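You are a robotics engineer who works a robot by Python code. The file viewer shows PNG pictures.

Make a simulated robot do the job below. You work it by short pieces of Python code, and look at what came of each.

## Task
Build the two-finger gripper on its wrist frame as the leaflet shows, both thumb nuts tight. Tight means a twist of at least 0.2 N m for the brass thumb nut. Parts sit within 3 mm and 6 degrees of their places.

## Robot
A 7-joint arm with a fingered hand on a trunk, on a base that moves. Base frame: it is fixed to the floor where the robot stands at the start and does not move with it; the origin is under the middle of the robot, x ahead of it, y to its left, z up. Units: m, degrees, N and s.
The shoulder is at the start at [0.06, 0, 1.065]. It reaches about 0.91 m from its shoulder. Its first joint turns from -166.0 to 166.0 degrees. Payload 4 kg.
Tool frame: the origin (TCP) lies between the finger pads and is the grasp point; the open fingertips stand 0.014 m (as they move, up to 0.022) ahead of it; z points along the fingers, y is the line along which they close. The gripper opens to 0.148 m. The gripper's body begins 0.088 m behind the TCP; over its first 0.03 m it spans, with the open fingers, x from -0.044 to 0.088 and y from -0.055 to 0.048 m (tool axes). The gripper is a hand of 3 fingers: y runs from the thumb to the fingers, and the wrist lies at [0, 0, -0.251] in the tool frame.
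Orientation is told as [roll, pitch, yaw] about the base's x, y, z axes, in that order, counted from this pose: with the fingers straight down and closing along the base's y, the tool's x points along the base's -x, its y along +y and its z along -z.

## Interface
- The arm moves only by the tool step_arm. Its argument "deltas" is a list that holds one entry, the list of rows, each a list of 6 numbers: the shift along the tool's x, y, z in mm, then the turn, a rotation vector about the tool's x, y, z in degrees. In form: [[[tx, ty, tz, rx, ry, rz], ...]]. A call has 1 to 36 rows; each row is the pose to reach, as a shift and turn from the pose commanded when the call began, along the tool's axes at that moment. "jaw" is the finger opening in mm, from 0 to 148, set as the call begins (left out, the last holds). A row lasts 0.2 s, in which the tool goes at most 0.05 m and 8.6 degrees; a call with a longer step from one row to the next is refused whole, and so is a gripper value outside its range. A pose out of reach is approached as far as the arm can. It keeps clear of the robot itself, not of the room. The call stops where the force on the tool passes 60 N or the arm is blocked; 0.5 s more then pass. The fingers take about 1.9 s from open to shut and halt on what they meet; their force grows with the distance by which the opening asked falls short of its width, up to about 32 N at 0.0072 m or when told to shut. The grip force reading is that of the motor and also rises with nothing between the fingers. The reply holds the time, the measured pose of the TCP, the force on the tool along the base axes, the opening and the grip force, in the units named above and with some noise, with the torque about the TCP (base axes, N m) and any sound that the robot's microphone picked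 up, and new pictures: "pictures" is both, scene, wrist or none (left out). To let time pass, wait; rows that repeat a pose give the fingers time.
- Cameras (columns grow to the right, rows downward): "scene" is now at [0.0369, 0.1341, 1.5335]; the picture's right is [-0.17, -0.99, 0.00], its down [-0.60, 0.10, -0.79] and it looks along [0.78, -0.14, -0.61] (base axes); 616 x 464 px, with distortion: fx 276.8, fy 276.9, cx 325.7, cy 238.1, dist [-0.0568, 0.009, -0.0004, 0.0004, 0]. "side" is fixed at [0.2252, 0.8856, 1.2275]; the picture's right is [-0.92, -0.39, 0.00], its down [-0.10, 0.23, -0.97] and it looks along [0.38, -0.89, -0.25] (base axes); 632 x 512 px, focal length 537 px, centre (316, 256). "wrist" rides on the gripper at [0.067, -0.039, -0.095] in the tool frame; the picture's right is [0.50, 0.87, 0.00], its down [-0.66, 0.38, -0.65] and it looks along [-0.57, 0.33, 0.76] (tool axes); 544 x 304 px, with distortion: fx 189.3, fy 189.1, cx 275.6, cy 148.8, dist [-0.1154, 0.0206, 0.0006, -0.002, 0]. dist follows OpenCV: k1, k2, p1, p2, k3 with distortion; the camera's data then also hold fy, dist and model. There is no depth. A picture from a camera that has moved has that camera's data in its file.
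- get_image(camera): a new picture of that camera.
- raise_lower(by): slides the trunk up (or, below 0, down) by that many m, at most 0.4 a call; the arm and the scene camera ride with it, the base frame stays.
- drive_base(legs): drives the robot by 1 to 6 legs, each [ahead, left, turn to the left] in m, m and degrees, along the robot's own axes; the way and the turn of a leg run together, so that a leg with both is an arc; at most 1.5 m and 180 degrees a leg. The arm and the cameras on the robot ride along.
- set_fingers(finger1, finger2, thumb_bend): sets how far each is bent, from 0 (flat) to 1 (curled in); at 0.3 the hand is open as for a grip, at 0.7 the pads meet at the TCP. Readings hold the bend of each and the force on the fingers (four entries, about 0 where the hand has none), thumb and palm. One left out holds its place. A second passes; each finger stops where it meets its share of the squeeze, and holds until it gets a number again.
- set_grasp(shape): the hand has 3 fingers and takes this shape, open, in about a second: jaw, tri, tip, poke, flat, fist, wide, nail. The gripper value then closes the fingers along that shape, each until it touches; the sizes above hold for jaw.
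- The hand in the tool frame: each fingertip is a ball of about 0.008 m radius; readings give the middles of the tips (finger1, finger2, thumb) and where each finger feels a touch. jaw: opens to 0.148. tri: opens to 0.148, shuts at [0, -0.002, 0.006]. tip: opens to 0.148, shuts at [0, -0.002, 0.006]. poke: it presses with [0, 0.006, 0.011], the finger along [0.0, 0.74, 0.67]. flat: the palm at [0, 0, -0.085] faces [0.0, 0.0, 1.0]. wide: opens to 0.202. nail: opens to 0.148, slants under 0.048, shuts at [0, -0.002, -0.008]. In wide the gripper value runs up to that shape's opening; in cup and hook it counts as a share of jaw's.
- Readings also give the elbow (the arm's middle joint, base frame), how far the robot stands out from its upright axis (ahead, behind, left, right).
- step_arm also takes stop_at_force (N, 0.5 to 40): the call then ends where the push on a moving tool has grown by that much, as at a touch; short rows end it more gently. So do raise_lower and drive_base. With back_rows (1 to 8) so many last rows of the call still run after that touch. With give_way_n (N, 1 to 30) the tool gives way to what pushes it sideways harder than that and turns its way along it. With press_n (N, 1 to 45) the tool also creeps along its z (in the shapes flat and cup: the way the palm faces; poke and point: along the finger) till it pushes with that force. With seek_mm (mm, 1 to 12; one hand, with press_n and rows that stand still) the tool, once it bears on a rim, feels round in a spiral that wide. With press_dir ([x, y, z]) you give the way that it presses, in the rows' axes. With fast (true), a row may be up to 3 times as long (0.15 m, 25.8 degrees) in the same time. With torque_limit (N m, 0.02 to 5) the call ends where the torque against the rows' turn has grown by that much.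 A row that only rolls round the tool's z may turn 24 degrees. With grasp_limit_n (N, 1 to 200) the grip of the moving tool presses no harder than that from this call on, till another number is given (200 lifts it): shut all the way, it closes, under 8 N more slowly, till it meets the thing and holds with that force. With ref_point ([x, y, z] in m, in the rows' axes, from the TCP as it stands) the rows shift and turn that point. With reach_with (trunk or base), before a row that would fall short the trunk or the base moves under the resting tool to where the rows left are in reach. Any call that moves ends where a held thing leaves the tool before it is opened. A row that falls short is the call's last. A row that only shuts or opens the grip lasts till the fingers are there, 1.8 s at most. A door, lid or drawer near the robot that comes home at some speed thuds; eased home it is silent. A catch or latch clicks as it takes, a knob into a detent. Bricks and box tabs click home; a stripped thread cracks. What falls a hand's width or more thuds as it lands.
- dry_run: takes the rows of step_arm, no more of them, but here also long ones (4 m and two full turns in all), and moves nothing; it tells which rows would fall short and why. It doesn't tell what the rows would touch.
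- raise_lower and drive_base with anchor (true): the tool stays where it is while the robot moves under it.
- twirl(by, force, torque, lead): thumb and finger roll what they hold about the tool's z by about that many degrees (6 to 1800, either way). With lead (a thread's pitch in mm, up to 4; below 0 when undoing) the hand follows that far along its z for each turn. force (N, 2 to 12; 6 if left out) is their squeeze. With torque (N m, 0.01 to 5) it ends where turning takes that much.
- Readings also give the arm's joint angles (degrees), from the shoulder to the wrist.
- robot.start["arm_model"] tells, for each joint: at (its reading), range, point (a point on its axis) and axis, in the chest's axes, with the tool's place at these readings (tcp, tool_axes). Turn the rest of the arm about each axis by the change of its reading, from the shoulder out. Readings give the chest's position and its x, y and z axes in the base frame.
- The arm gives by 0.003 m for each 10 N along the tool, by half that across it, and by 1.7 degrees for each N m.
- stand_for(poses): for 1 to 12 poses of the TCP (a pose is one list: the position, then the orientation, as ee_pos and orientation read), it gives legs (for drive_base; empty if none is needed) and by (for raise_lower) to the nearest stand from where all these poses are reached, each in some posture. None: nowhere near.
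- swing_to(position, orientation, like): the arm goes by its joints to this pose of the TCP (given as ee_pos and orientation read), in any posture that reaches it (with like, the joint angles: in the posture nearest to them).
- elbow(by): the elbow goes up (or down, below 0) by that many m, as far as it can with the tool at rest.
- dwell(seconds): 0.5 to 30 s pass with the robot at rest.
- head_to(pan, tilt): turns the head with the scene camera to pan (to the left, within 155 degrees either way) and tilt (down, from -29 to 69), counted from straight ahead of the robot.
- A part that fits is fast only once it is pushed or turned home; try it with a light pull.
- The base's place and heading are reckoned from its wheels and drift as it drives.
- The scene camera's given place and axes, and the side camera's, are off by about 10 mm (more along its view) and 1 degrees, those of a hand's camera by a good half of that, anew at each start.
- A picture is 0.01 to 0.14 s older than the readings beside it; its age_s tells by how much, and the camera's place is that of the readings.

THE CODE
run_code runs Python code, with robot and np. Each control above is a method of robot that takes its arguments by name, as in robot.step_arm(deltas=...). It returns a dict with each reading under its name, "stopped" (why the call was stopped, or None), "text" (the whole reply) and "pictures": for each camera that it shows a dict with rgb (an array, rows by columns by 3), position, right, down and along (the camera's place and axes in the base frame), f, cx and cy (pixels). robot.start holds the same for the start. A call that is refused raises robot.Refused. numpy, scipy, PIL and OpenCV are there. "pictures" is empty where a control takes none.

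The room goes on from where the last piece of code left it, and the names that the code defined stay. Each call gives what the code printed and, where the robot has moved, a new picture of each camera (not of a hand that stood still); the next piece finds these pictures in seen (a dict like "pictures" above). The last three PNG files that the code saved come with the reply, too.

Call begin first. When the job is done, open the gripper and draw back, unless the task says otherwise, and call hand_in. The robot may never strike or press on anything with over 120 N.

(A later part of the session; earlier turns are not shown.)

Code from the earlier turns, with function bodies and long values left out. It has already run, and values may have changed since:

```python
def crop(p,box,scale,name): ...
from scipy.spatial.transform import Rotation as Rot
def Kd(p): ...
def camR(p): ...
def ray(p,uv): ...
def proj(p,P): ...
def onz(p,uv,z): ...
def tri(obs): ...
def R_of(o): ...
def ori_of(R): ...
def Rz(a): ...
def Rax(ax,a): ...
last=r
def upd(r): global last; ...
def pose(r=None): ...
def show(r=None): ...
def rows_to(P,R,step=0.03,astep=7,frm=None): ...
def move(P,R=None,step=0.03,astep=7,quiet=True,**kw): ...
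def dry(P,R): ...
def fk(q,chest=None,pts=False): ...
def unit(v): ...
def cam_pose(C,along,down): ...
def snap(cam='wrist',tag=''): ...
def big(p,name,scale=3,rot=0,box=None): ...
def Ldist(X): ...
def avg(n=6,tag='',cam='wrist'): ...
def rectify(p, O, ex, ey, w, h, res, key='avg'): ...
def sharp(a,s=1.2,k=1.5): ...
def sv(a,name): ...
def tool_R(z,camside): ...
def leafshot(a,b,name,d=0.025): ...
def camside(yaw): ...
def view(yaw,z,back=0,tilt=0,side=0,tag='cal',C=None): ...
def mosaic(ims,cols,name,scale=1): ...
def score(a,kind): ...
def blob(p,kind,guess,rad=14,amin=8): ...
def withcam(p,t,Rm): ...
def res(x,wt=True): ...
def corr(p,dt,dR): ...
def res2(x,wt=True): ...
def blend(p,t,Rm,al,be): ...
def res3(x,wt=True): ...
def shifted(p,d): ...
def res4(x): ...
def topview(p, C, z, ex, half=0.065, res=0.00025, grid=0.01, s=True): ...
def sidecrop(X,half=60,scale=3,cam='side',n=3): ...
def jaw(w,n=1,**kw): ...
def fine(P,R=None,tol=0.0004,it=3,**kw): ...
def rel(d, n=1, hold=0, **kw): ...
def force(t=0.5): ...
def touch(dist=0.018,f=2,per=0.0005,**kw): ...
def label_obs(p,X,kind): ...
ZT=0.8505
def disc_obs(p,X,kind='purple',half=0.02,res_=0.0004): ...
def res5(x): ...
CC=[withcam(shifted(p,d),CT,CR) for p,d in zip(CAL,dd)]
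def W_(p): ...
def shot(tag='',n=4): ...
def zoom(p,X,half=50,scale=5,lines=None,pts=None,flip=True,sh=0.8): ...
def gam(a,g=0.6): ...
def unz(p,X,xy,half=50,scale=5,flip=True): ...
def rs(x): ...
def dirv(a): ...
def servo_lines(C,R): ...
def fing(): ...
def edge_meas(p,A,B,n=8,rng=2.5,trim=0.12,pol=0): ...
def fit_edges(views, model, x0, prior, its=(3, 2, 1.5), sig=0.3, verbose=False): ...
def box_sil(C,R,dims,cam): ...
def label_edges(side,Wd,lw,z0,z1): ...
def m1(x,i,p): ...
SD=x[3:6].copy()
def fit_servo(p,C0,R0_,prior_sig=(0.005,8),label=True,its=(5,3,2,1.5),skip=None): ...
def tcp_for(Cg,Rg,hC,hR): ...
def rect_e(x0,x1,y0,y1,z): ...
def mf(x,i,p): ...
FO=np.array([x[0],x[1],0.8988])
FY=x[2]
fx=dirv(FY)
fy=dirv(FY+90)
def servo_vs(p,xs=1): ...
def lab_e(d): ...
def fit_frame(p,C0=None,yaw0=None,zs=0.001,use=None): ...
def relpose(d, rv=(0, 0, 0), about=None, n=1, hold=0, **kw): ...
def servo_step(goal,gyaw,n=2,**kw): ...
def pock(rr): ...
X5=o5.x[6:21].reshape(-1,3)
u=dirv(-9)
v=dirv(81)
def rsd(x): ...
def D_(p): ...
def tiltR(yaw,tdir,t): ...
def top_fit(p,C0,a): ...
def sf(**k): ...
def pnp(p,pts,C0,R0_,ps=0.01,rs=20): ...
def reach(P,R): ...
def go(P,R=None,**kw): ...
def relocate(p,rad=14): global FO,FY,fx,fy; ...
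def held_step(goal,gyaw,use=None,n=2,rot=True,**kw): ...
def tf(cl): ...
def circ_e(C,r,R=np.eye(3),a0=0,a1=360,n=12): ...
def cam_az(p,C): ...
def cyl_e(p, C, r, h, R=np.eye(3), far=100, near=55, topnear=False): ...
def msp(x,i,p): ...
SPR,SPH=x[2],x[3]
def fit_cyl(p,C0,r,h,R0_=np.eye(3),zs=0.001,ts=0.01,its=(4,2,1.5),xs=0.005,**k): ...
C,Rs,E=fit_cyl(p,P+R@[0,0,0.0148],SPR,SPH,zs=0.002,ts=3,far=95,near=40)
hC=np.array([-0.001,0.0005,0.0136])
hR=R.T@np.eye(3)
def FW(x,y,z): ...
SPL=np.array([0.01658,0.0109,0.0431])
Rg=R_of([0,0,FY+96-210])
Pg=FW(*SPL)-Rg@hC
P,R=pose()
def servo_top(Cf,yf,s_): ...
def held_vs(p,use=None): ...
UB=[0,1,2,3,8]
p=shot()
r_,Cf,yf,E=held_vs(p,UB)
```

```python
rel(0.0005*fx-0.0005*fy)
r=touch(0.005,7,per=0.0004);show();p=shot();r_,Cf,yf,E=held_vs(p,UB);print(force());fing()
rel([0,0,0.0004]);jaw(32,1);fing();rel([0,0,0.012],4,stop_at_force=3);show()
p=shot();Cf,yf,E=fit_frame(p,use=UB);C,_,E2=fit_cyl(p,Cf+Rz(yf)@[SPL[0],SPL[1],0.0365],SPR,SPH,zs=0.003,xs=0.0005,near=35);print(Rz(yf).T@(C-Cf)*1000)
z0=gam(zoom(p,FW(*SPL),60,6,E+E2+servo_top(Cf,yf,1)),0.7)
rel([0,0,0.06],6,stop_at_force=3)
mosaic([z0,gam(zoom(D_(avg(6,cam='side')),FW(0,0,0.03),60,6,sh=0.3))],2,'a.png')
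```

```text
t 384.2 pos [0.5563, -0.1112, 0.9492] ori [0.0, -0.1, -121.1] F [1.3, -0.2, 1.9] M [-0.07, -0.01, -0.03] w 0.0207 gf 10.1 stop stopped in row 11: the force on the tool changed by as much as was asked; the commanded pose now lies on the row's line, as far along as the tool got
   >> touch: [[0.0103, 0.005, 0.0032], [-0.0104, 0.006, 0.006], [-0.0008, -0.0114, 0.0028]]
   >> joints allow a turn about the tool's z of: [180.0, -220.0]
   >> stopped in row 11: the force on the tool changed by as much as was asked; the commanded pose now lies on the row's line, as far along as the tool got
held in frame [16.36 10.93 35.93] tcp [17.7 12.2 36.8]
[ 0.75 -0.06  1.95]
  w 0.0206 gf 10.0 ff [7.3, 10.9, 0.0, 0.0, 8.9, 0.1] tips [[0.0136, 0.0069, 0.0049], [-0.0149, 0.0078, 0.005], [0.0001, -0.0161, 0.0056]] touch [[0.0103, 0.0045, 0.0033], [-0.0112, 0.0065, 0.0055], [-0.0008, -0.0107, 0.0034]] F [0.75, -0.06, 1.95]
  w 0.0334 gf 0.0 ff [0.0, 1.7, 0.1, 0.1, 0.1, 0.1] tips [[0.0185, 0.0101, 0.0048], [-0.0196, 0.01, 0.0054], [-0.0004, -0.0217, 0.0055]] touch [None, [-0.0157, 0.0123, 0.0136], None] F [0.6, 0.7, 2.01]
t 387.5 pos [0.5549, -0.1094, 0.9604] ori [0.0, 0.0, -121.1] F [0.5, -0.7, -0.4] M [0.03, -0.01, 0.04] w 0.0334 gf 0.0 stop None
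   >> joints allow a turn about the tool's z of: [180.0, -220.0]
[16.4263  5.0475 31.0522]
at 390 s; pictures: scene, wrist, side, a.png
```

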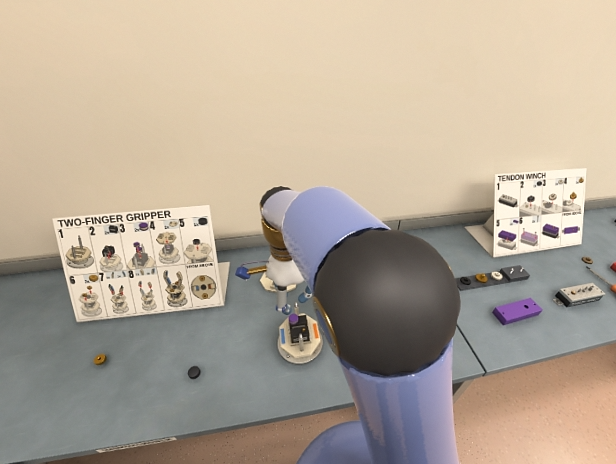

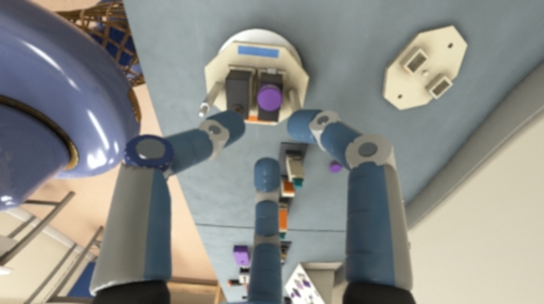

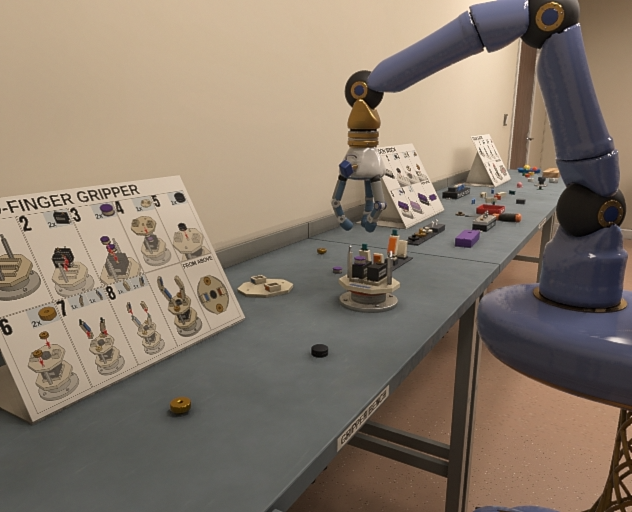

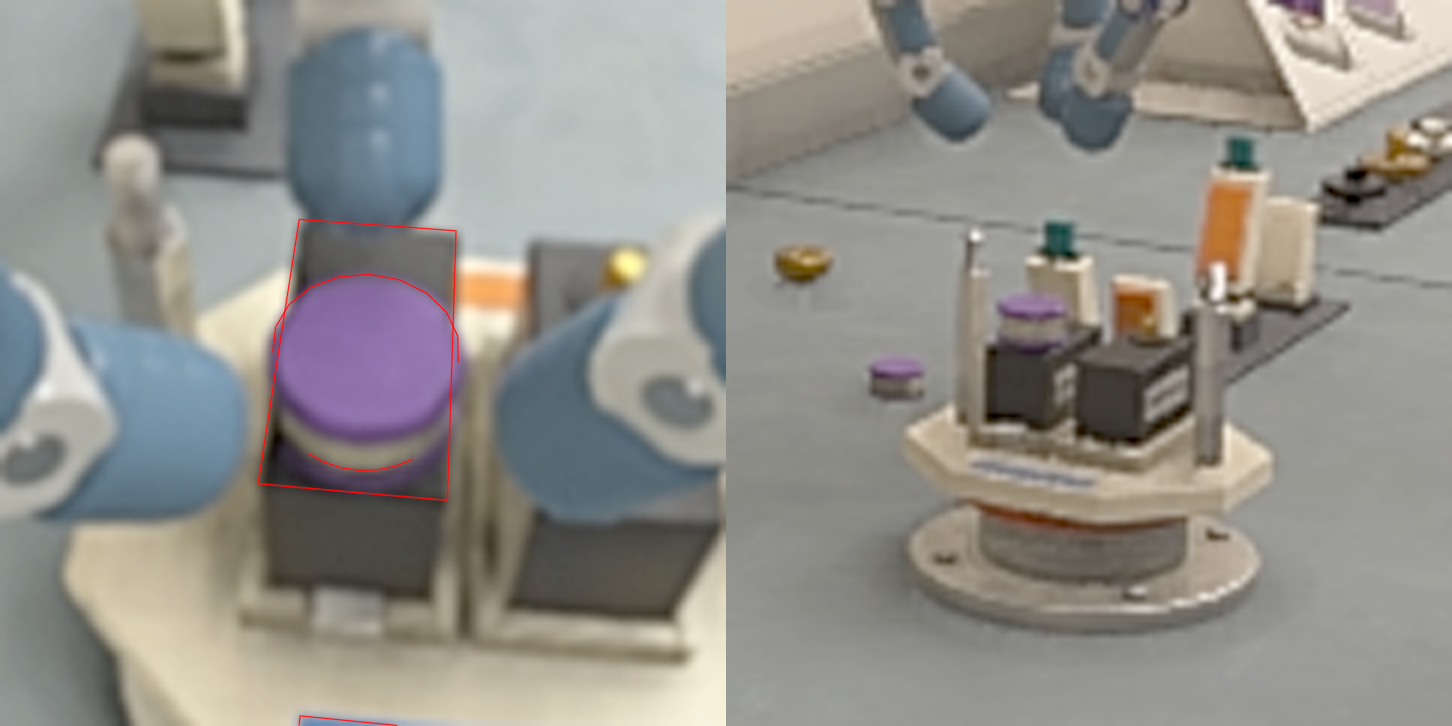

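```python
def pick_round(X,r,h,yaw,wopen,limit=10,kind='purple',hover=0.035):
    global hC,hR
    jaw(wopen);go([X[0],X[1],ZT+0.0148+hover],[0,0,yaw],step=0.015,stop_at_force=3)
    p=shot();c=blob(p,kind,proj(p,[X[0],X[1],ZT+h*0.7]),14);C=onz(p,c,ZT+h*(0.9 if kind=='purple' else 0.55));C[2]=ZT
    C,_,E=fit_cyl(p,C,r,h);P,R=pose();print('seen',C,C-P);z0=gam(zoom(p,C,40,6,E),0.7)
    rel([C[0]-P[0],C[1]-P[1],C[2]+0.0148+0.012-P[2]],5,stop_at_force=3);assert not last['stopped']
    p=shot();C,_,E=fit_cyl(p,C,r,h);P,R=pose();print('seen',C,C-P)
    rel([C[0]-P[0],C[1]-P[1],-0.005],2)
    rr=touch(0.012,2,per=0.0005);show();assert rr['stopped'] and abs(pose()[0][2]-ZT-0.0148)<0.003
    p=shot();P,R=pose();C,_,E=fit_cyl(p,np.array([P[0],P[1],P[2]-0.0148]),r,h,zs=0.0003);print('at grip',C-P);z1=gam(zoom(p,C,40,6,E),0.7)
    rel([0,0,0.0004]);jaw(2*r*1000+7,1,grasp_limit_n=limit);jaw(0,2);upd(robot.dwell(seconds=0.5));fing()
    rel([0,0,0.01],4);rel([0,0,0.03],3);upd(robot.dwell(seconds=0.5));fing()
    p=shot();P,R=pose();C,Rs,E=fit_cyl(p,P+R@[0,0,0.014],r,h,zs=0.001,ts=3,far=95,near=40);print('in hand',R.T@(C-P),Rot.from_matrix(Rs).as_rotvec(degrees=True))
    mosaic([z0,z1,gam(zoom(p,C,40,6,E),0.7)],3,'a.png');hC=R.T@(C-P);hR=R.T
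X=X5[3]+[0.0005,0.0035,0]
go([X[0],X[1],1.02],[0,0,-121])
pick_round(X,SPR,SPH,-121,44)
```

```text
seen [ 0.676  -0.3028  0.8503] [ 0.0028  0.0016 -0.0483]
seen [ 0.6763 -0.3024  0.8504] [-0.0011 -0.0005 -0.0268]
t 404.0 pos [0.6774, -0.3021, 0.8655] ori [-0.1, 0.0, -121.1] F [0.0, -0.1, 1.4] M [0.03, 0.05, 0.0] w 0.0447 gf 0.0 stop stopped in row 15: the force on the tool changed by as much as was asked; the commanded pose now lies on the row's line, as far along as the tool got
   >> touch: [-, -, [-0.0006, -0.0319, 0.0149]]
   >> joints allow a turn about the tool's z of: [190.0, -220.0]
   >> stopped in row 15: the force on the tool changed by as much as was asked; the commanded pose now lies on the row's line, as far along as the tool got
at grip [ 0.0002  0.     -0.0147]
  w 0.0291 gf 10.3 ff [5.2, 5.5, 0.0, 0.2, 5.7, 0.0] tips [[0.0152, 0.0089, 0.0034], [-0.0146, 0.0088, 0.0028], [0.0, -0.0182, 0.0042]] touch [[0.0099, 0.0066, 0.0022], [-0.0099, 0.0046, 0.0044], [-0.0004, -0.0122, 0.0037]] F [-0.45, 0.02, 0.49]
  w 0.0281 gf 10.0 ff [5.6, 6.2, 0.0, 0.0, 5.9, 0.0] tips [[0.0155, 0.0094, 0.0038], [-0.0155, 0.0081, 0.0031], [0.0, -0.0182, 0.0042]] touch [[0.0099, 0.0073, 0.004], [-0.0101, 0.0046, 0.0037], [-0.0016, -0.0118, 0.0036]] F [-0.13, 0.12, -0.12]
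in hand [-0.0001 -0.0002  0.0147] [2.8243 0.327  0.    ]
at 409 s; pictures: scene, wrist, side, a.png
```

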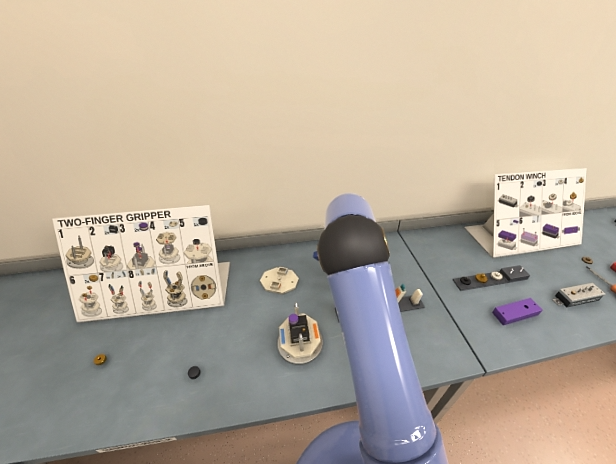

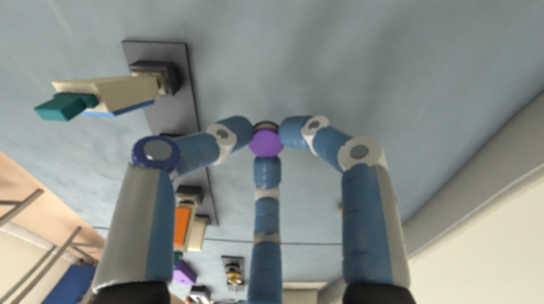

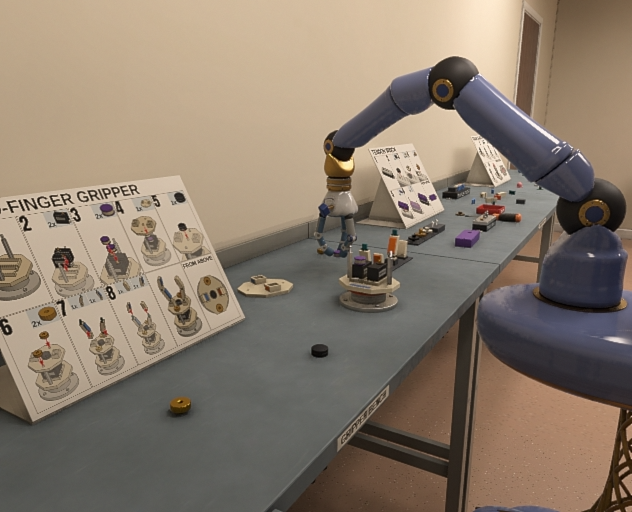

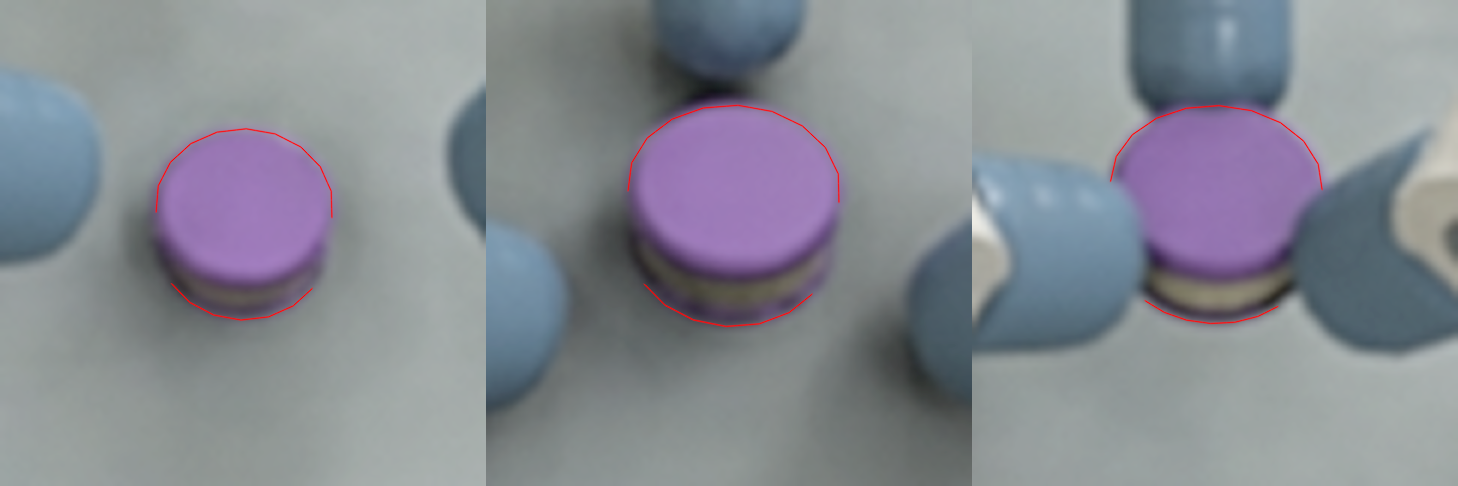

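```python
SPN=np.array([-0.01654,-0.01074,0.0431])
Rg=R_of([0,0,FY+276-210]);Pg=FW(*SPN)-Rg@hC
P,R=pose();go([P[0],P[1],1.0],R,step=0.015);go([0.62,-0.22,1.0],[0,0,-31],step=0.015,astep=5);go([Pg[0],Pg[1],1.0],Rg,step=0.015,astep=5);fing();print(last['joint angles'])
go(Pg+[0,0,0.02],Rg,step=0.008,stop_at_force=2);show()
UO=[4,5,6,7,9]
p=shot();r_,Cf,yf,E=held_vs(p,UO);P,R=pose();C,Rs,E2=fit_cyl(p,P+R@hC,SPR,SPH,zs=0.0003,ts=3,far=95,near=30,its=(1.5,1.5));print('in hand',R.T@(C-P))
sv(gam(zoom(p,FW(*SPN),70,6,E+E2+servo_top(Cf,yf,-1)+circ_e(Cf+Rz(yf)@SPN,0.003)),0.7),'a.png')
```

```text
w 0.0274 gf 10.1 ff [5.0, 6.3, 0.0, 0.0, 6.2, 0.1] tips [[0.0148, 0.0087, 0.0036], [-0.0149, 0.0078, 0.0034], [0.0, -0.0182, 0.0042]] touch [[0.0098, 0.0057, 0.0038], [-0.0111, 0.0054, 0.0045], [-0.0014, -0.0126, 0.0037]] F [0.2, 0.2, 0.1]
[-8.7, 8.5, 8.3, 113.6, -1.3, 58.4, -140.1]
t 420.6 pos [0.5213, -0.1316, 0.9765] ori [-0.3, -0.4, 58.9] F [0.3, -0.9, 0.8] M [-0.03, 0.02, -0.01] w 0.0274 gf 10.5 stop None
   >> touch: [[0.0103, 0.0061, 0.0044], [-0.0098, 0.0054, 0.0039], [-0.0009, -0.0133, 0.0038]]
   >> joints allow a turn about the tool's z of: [320.0, -30.0]
held in frame [-14.56 -12.17  62.4 ] tcp [-14.1 -11.2  63. ]
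in hand [ 0.0011 -0.0007  0.0139]
at 421 s; pictures: scene, wrist, side, a.png
```

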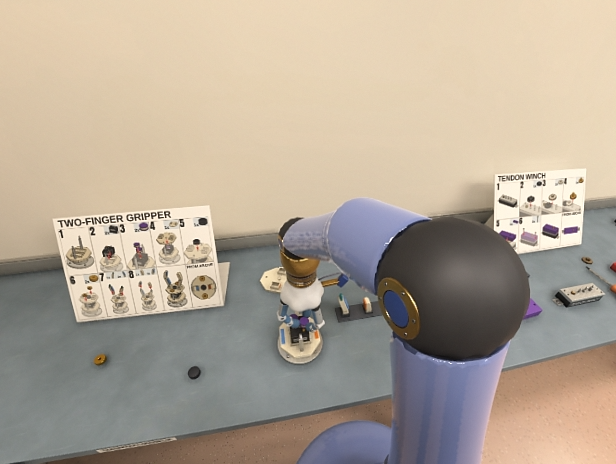

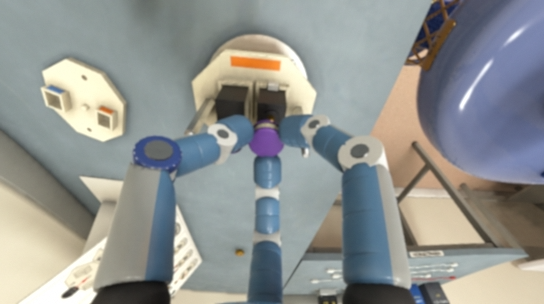

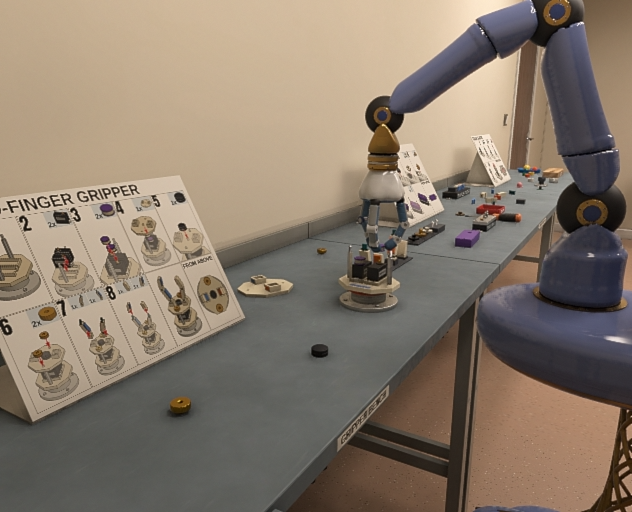

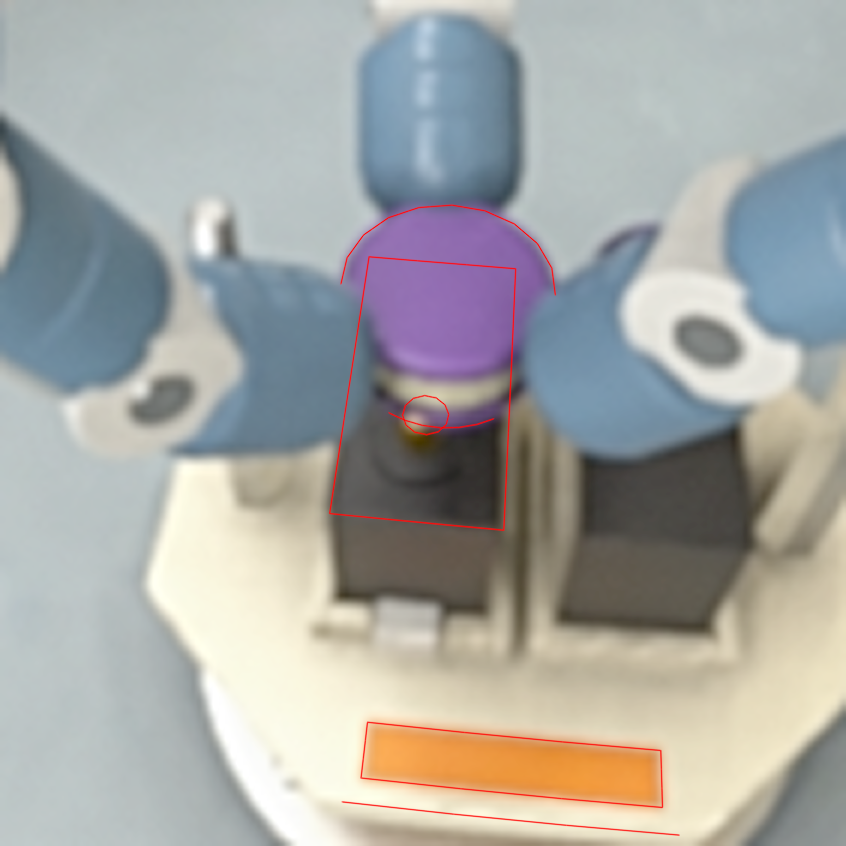

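```python
hC=np.array([0.0005,-0.0004,0.0143]);SPN=np.array([-0.0171,-0.01074,0.0431])
def descend_on(goal,use,hs=(0.006,0.002),tol=0.0006):
    for h,n in zip(hs,(5,3,2)): held_step(goal+[0,0,h],0,use,n=n,rot=False,stop_at_force=2)
    p=shot();r_,Cf,yf,E=held_vs(p,use)
    for k in range(2):
        if np.linalg.norm((r_-goal)[:2])>tol:
            d=Rz(yf)@(goal-r_);d[2]=0;rel(0.6*d);p=shot();r_,Cf,yf,E=held_vs(p,use)
descend_on(SPN,UO)
r=touch(0.008,2,per=0.0004);show();p=shot();r_,Cf,yf,E=held_vs(p,UO);print(force());fing()
sv(gam(zoom(p,FW(*SPN),70,6,E+servo_top(Cf,yf,-1)),0.7),'a.png')
```

```text
held in frame [-14.62 -12.84  62.88] tcp [-14.2 -11.9  63.4]
held in frame [-17.21  -9.28  49.78] tcp [-16.2  -9.8  50.1]
held in frame [-17.14 -11.17  44.16] tcp [-17.8 -10.   44.5]
t 427.1 pos [0.517, -0.1288, 0.9511] ori [-0.3, -0.5, 58.9] F [0.1, 0.6, 0.1] M [0.03, -0.01, 0.01] w 0.0286 gf 9.5 stop None
   >> touch: [[0.0101, 0.0057, 0.0026], [-0.0102, 0.0051, 0.0039], [0.0001, -0.0137, 0.0042]]
   >> joints allow a turn about the tool's z of: [360.0, -40.0]
held in frame [-18.48 -11.04  37.39] tcp [-18.8  -9.6  38. ]
[ 0.08  0.04 -0.25]
  w 0.0286 gf 10.5 ff [4.7, 6.5, 0.0, 0.0, 6.3, 0.1] tips [[0.0152, 0.0086, 0.0029], [-0.0149, 0.0078, 0.0034], [0.0, -0.0182, 0.0042]] touch [[0.0101, 0.0063, 0.003], [-0.0098, 0.0054, 0.004], [-0.0004, -0.0125, 0.0041]] F [0.08, 0.04, -0.25]
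at 428 s; pictures: scene, wrist, side, a.png
```

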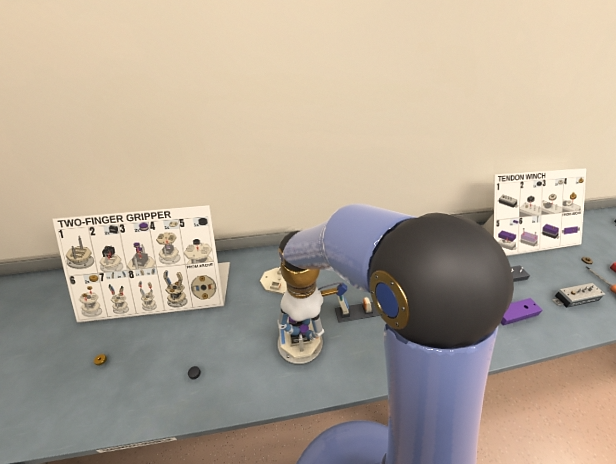

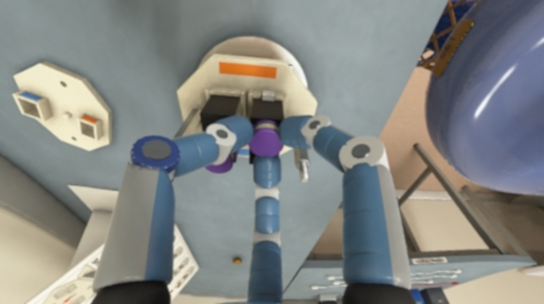

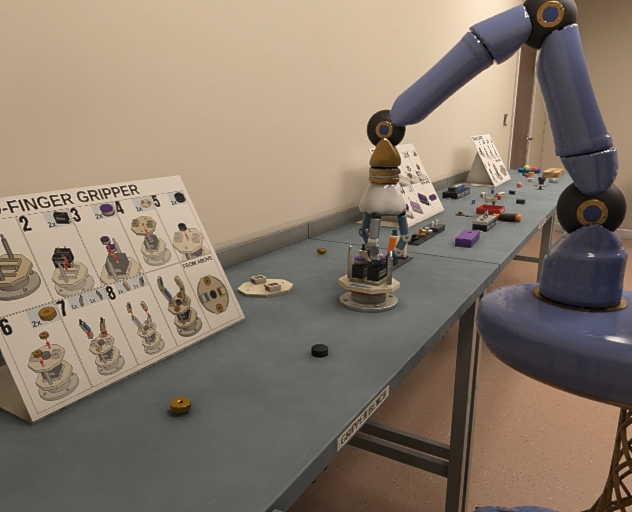

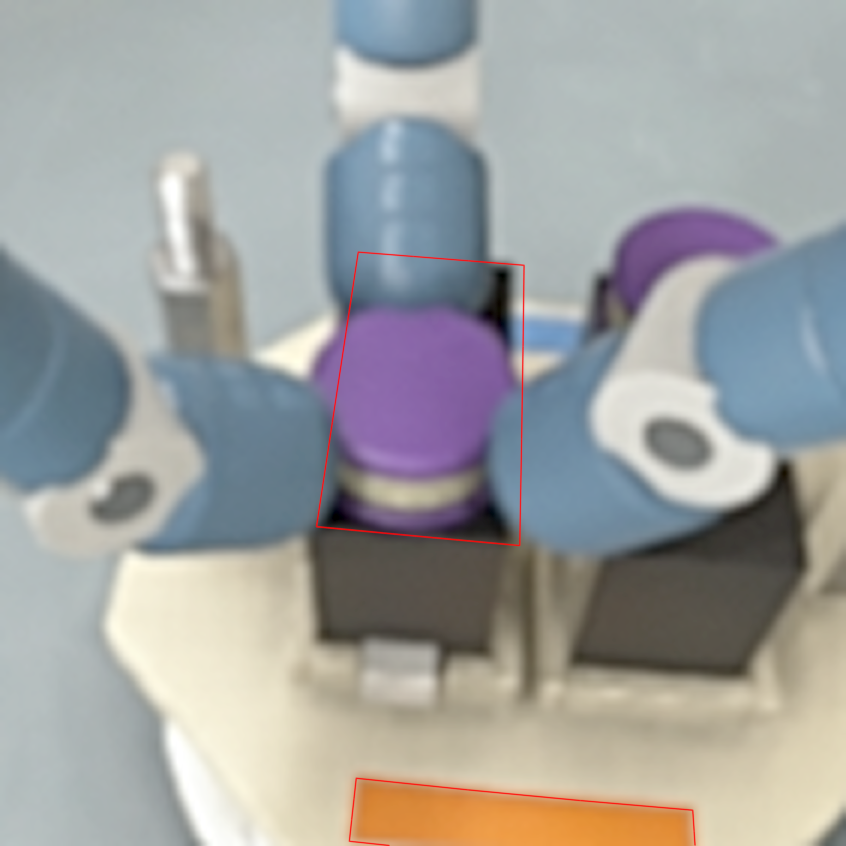

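```python
rel(0.0016*fx+0.0002*fy)
r=touch(0.005,6,per=0.0004);show();p=shot();r_,Cf,yf,E=held_vs(p,UO);print(force());fing()
rel([0,0,0.0004]);jaw(34,1);fing();rel([0,0,0.03],5,stop_at_force=3)
jaw(0,1,grasp_limit_n=10);fing()
def press_at(X,ztop,f=10,yaw=None):
    R=pose()[1] if yaw is None else R_of([0,0,yaw])
    go([X[0],X[1],ztop+0.014+0.008],R,step=0.008,stop_at_force=3)
    r=touch(0.014,2,per=0.0005);z1=pose()[0][2];show()
    r=touch(0.008,f,per=0.0005);show();print(force(),'z',z1-0.0145-FO[2],pose()[0][2]-0.0145-FO[2]);fing()
    rel([0,0,0.02],3)
press_at(FW(*SPN),FO[2]+0.048)
```

```text
t 430.9 pos [0.5202, -0.1294, 0.9494] ori [-0.3, -0.5, 58.9] F [-0.1, 0.8, 3.7] M [-0.03, 0.0, 0.02] w 0.0291 gf 9.9 stop stopped in row 11: the force on the tool changed by as much as was asked; the commanded pose now lies on the row's line, as far along as the tool got
   >> touch: [[0.0098, 0.0056, 0.0027], [-0.0099, 0.0051, 0.0025], [0.0003, -0.0122, 0.0053]]
   >> joints allow a turn about the tool's z of: [360.0, -40.0]
   >> heard: snap
   >> stopped in row 11: the force on the tool changed by as much as was asked; the commanded pose now lies on the row's line, as far along as the tool got
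held in frame [-16.39 -10.67  35.81] tcp [-15.5  -9.8  36.3]
[-0.82  0.25  3.03]
  w 0.0291 gf 10.0 ff [5.9, 7.5, 0.1, 0.1, 6.9, 0.1] tips [[0.0152, 0.0086, 0.0029], [-0.0136, 0.008, 0.0026], [0.0, -0.0182, 0.0042]] touch [[0.0095, 0.006, 0.0035], [-0.011, 0.0051, 0.0027], [-0.0002, -0.0132, 0.0041]] F [-0.82, 0.25, 3.03]
  w 0.0324 gf 0.0 ff [0.1, 0.2, 0.1, 0.1, 0.0, 0.0] tips [[0.0184, 0.0101, 0.0031], [-0.0163, 0.0103, 0.0033], [-0.0003, -0.0216, 0.0042]] touch None F [-0.78, 0.47, 1.8]
  w 0.0002 gf 4.8 ff [0.1, 0.1, 0.1, 0.0, 0.0, 0.0] tips [[0.0073, 0.0041, 0.008], [-0.0075, 0.0041, 0.0078], [0.0005, -0.007, 0.0069]] touch None F [0.12, 0.01, 0.04]
t 439.7 pos [0.5205, -0.1304, 0.9633] ori [-0.3, -0.5, 58.9] F [-0.2, 0.4, 1.9] M [0.01, 0.0, 0.05] w 0.0002 gf 10.2 stop stopped in row 12: the force on the tool changed by as much as was asked; the commanded pose now lies on the row's line, as far along as the tool got
   >> joints allow a turn about the tool's z of: [320.0, -40.0]
   >> stopped in row 12: the force on the tool changed by as much as was asked; the commanded pose now lies on the row's line, as far along as the tool got
t 442.2 pos [0.5187, -0.1318, 0.9633] ori [-0.3, -0.5, 58.9] F [1.1, 0.5, 1.6] M [0.02, -0.04, 0.02] w 0.0002 gf 10.6 stop stopped in row 10: the force on the tool changed by as much as was asked; the commanded pose now lies on the row's line, as far along as the tool got
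   >> joints allow a turn about the tool's z of: [320.0, -40.0]
   >> stopped in row 10: the force on the tool changed by as much as was asked; the commanded pose now lies on the row's line, as far along as the tool got
[-0.06  0.48  1.74] z 0.050000000000000044 0.050000000000000044
  w 0.0002 gf 10.0 ff [0.0, 0.0, 0.0, 0.1, 0.0, 0.1] tips [[0.0069, 0.0042, 0.0059], [-0.0049, 0.004, 0.0071], [0.0002, -0.0049, 0.0069]] touch None F [-0.06, 0.48, 1.74]
at 444 s; pictures: scene, wrist, side
```

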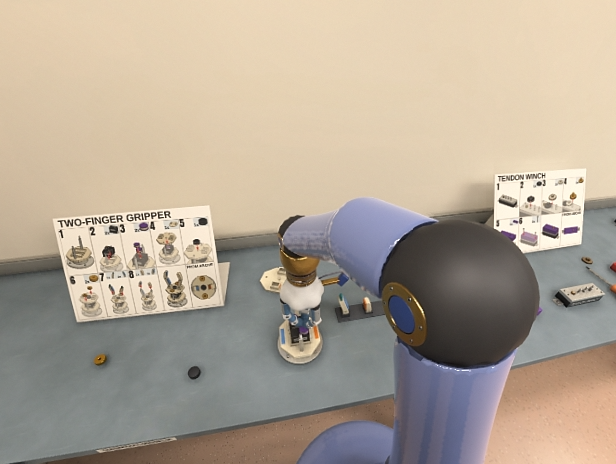

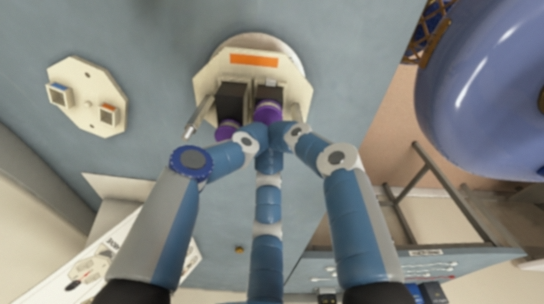

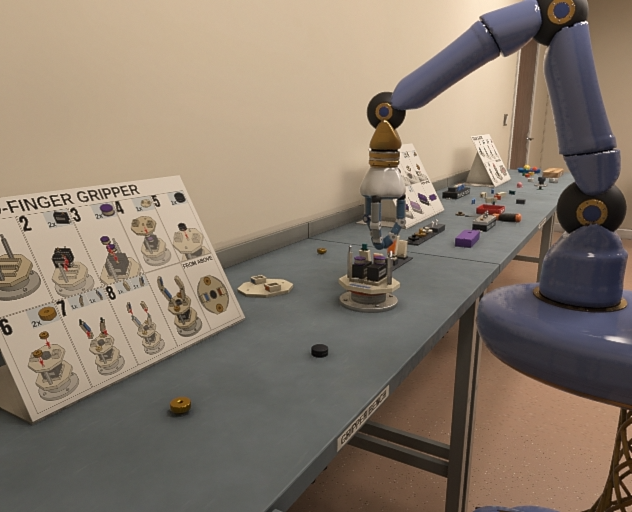

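```python
HEARD=[]
def upd(r):
    global last; last=r
    for l in r['text'].split('\n'):
        if l.startswith('heard'): print('   !!',r['time_s'],l);HEARD.append((r['time_s'],l))
    return r
def show(r=None):
    r=r or last
    print('t',r['time_s'],'pos',r['ee_pos'],'ori',r['orientation'],'F',r.get('mean force',r['ft_force']),'M',r['moment'],'w',r['grip_width'],'gf',r['grip_force'],'stop',(r['stopped'] or '')[:70])
    known=('time_s','ee_pos','orientation','ft_force','mean force','moment','grip_','shape','bend','finger forces','fingertips','joint angles','elbow','trunk travel','robot x','stands out','chest','head pan','touch','joints allow','heard','stopped in row')
    for l in r['text'].split('\n'):
        if not l.startswith(known): print('   >>',l)
rel([0,0,0.015],2);X=FW(*SPL);go([X[0],X[1],0.998],[0,0,-1])
press_at(X,FO[2]+0.048,f=12)
```

```text
!! 451.1 heard: snap
t 451.1 pos [0.5549, -0.1136, 0.9639] ori [-0.3, 0.1, -1.1] F [-0.1, 0.3, 1.5] M [0.01, -0.02, 0.02] w 0.0002 gf 10.5 stop stopped in row 13: the force on the tool changed by as much as was ask
t 454.1 pos [0.5558, -0.1136, 0.9634] ori [-0.2, -0.2, -1.1] F [1.0, 0.5, 1.7] M [-0.02, 0.0, 0.03] w 0.0002 gf 9.8 stop stopped in row 12: the force on the tool changed by as much as was ask
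[ 0.02 -0.37  2.26] z 0.05059999999999998 0.05010000000000003
  w 0.0002 gf 9.6 ff [0.0, 0.0, 0.0, 0.0, 0.0, 0.0] tips [[0.0069, 0.0042, 0.0059], [-0.0049, 0.004, 0.0071], [0.0002, -0.0049, 0.0069]] touch None F [0.02, -0.37, 2.26]
at 456 s; pictures: scene, wrist, side
```

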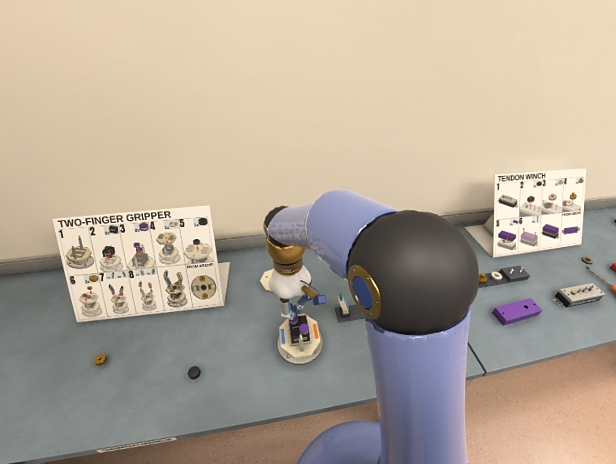

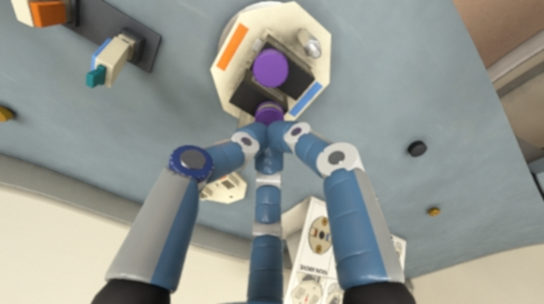

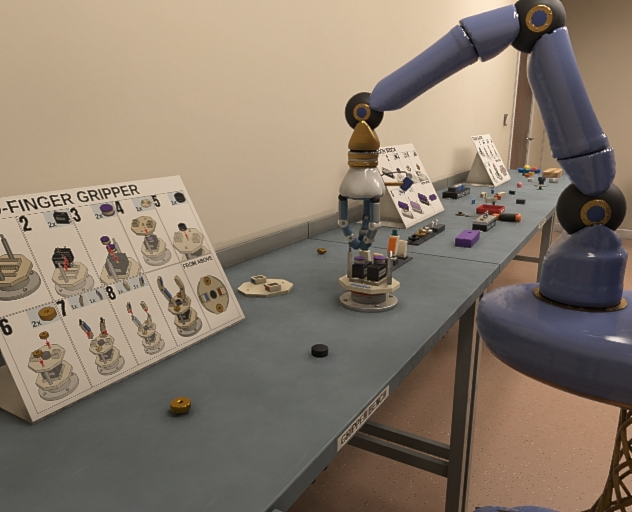

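```python
rel([0,0,0.05],3);jaw(120)
r=upd(robot.drive_base(legs=[[0,0.16,0]]));c=np.array(last['chest position']);print(c@u,c@v,last['robot x, y, heading'])
go([FO[0],FO[1],1.02],[0,0,-37]);p=shot();relocate(p)
Xp,e=tri([(CC[0],(182,166)),(CC[3],(294,203)),(CC[6],(388,78))]);print(Xp,e)
V4=[]
Xp[2]=ZT
for yaw,back in((-37,0.01),(-127,-0.0),(-180,-0.02)):
    c=camside(yaw);T=[Xp[0]+back*c[0],Xp[1]+back*c[1],0.93]
    if yaw==-37: go([T[0],T[1],1.02],[0,0,yaw])
    go(T,[0,0,yaw]);V4.append(shot());print(last['joint angles'])
mosaic([zoom(p,Xp,80,3.2) for p in V4],3,'a.png')
mosaic([topview(p,Xp,ZT+0.006,np.array([1,0,0.]),half=0.07,res=0.00027) for p in V4],3,'b.png')
```

```text
0.11106462453715546 0.0032139036109824905 [0.1104, -0.0106, -9.0]
frame moved by [ 0.8957 -1.5015 -0.968 ] -0.06774624241296667
[ 0.7814 -0.1143  0.844 ] [array([ 1.1, -0.7]), array([0.2, 0.6]), array([0.4, 0.9])]
[-2.5, 52.7, -3.9, 54.5, 3.0, 72.9, -62.9]
[-9.9, 56.0, -21.7, 51.3, 18.6, 75.3, 20.7]
[-13.7, 54.1, -30.8, 58.0, 25.7, 73.5, 67.8]
at 470 s; pictures: scene, wrist, side, a.png, b.png
```

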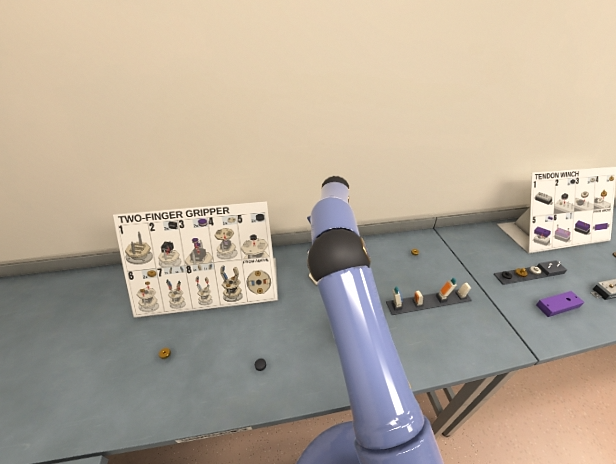

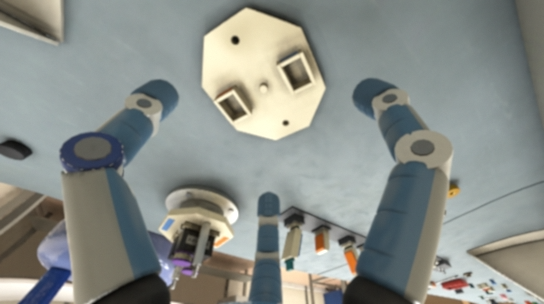

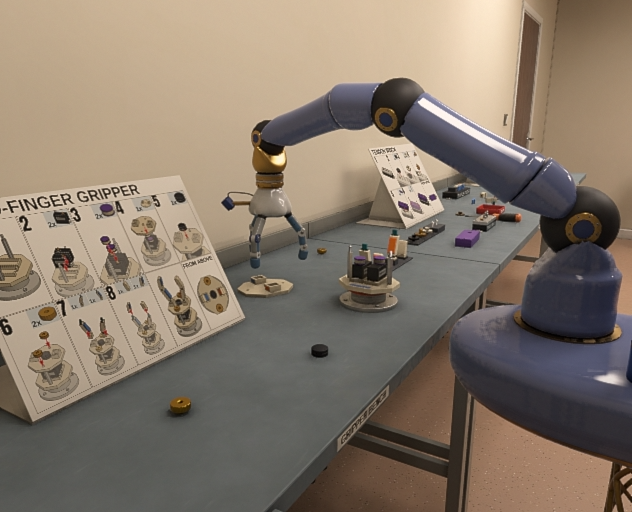

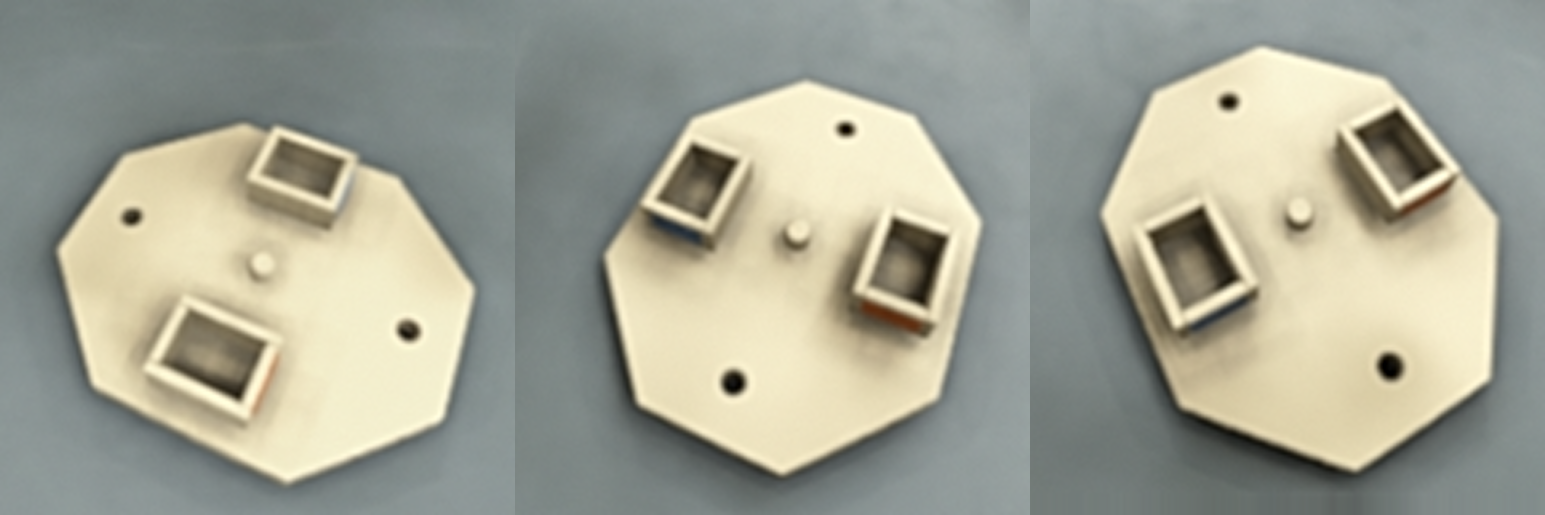

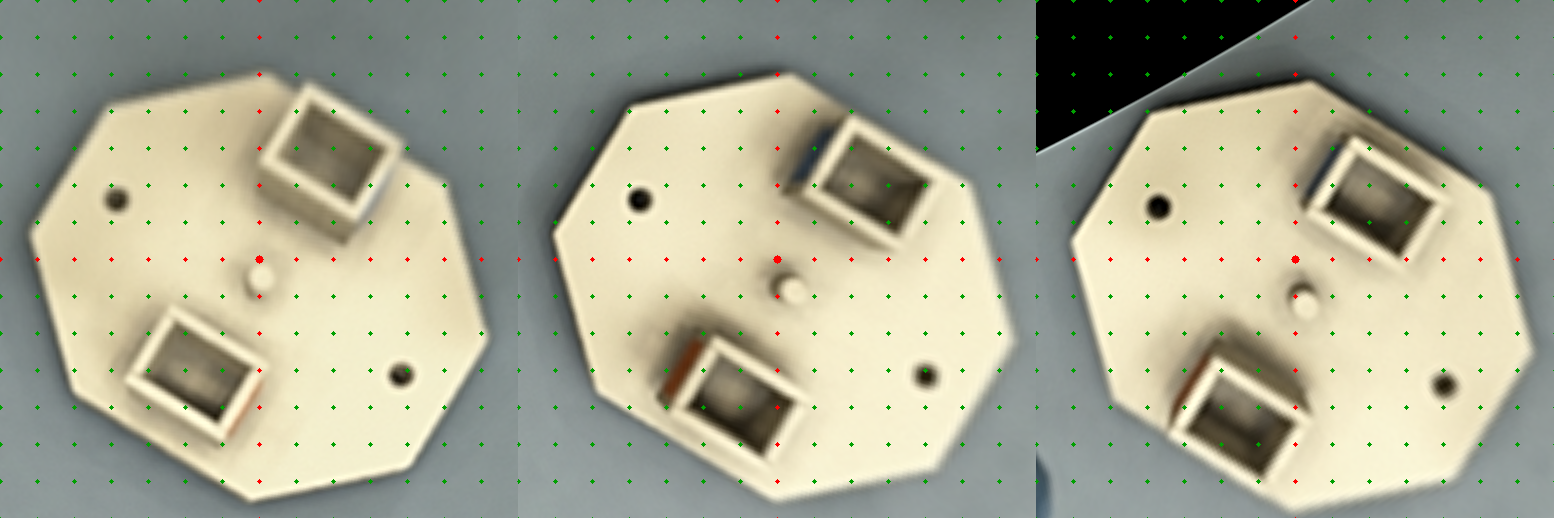

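```python
def oct_pts(hx,ay,hy,ax): return [np.array(q) for q in((hx,-ay,0),(hx,ay,0),(ax,hy,0),(-ax,hy,0),(-hx,ay,0),(-hx,-ay,0),(-ax,-hy,0),(ax,-hy,0))]
def plate_parts(d):
    hx,ay,hy,ax,hole,hr,sy,six,siy,sh=d
    o=oct_pts(hx,ay,hy,ax)
    E={('o',i):(o[i],o[(i+1)%8]) for i in range(8)}
    for s_ in(1,-1):
        for i,e in enumerate(circ_e(np.array([s_*hole,0,0]),hr,n=6)): E[('h',s_,i)]=e
        for i,e in enumerate(rect_e(-six,six,s_*sy-siy,s_*sy+siy,sh)): E[('s',s_,i)]=e
    return E
def far_oct(p,C,R,d):
    o=oct_pts(*d[:4]);c=R.T@(p['position']-C);ks=[]
    for i in range(8):
        A,B=o[i],o[(i+1)%8];n=np.cross(B-A,[0,0,1])
        if (c-A)@n<0: ks.append(('o',i))
    return ks
d0=np.array([0.06,0.02,0.05,0.028,0.045,0.0033,0.035,0.0115,0.0085,0.013]);C0=np.array([0.774,-0.1155,ZT+0.006]);y0=-121.7
keys=[[k for k in plate_parts(d0) if k[0]!='o']+far_oct(p,C0,Rz(y0),d0) for p in V4]
keys[0]=[k for k in keys[0] if k!=('o',2)];keys[1]=[k for k in keys[1] if k not in(('o',2),('o',6))]
def mp(x,i,p):
    E=plate_parts(x[4:14]);C=x[:3]+x[14+3*i:17+3*i];R=Rz(x[3]);return [(C+R@E[k][0],C+R@E[k][1]) for k in keys[i]]
x0=np.r_[C0,y0,d0,0,0.001,0,0,0,0,-0.002,0,0]
x=fit_edges(V4,mp,x0,lambda x:np.r_[x[14:]/0.0008,(x[2]-ZT-0.0055)/0.001],its=(2.5,2,1.5,1.2),verbose=True);print(x)
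mosaic([zoom(p,Xp,80,3.2,mp(x,i,p)) for i,p in enumerate(V4)],3,'a.png')
PD=x[4:14].copy();PC=x[:3].copy();PY=x[3]
sv(gam(zoom(D_(avg(8,cam='side')),PC,40,12,sh=0.4),0.8),'b.png')
```

```text
n 395 rms px 0.1697823083684576 sd [0.0007 0.0007 0.0013 0.0439 0.0005 0.0002 0.0004 0.0003 0.0004 0.
 0.0003 0.0001 0.0001 0.0001 0.0008 0.0007 0.0006 0.0007 0.0006 0.0006
 0.0009 0.0007 0.0006]
[   0.7735   -0.1152    0.8571 -121.7372    0.0602    0.02      0.0505
    0.0279    0.0451    0.003     0.0338    0.0112    0.0099    0.013
    0.0004    0.001    -0.0005    0.0004   -0.0002    0.0003   -0.0016
   -0.0005    0.0009]
at 470 s; pictures: a.png, b.png
```

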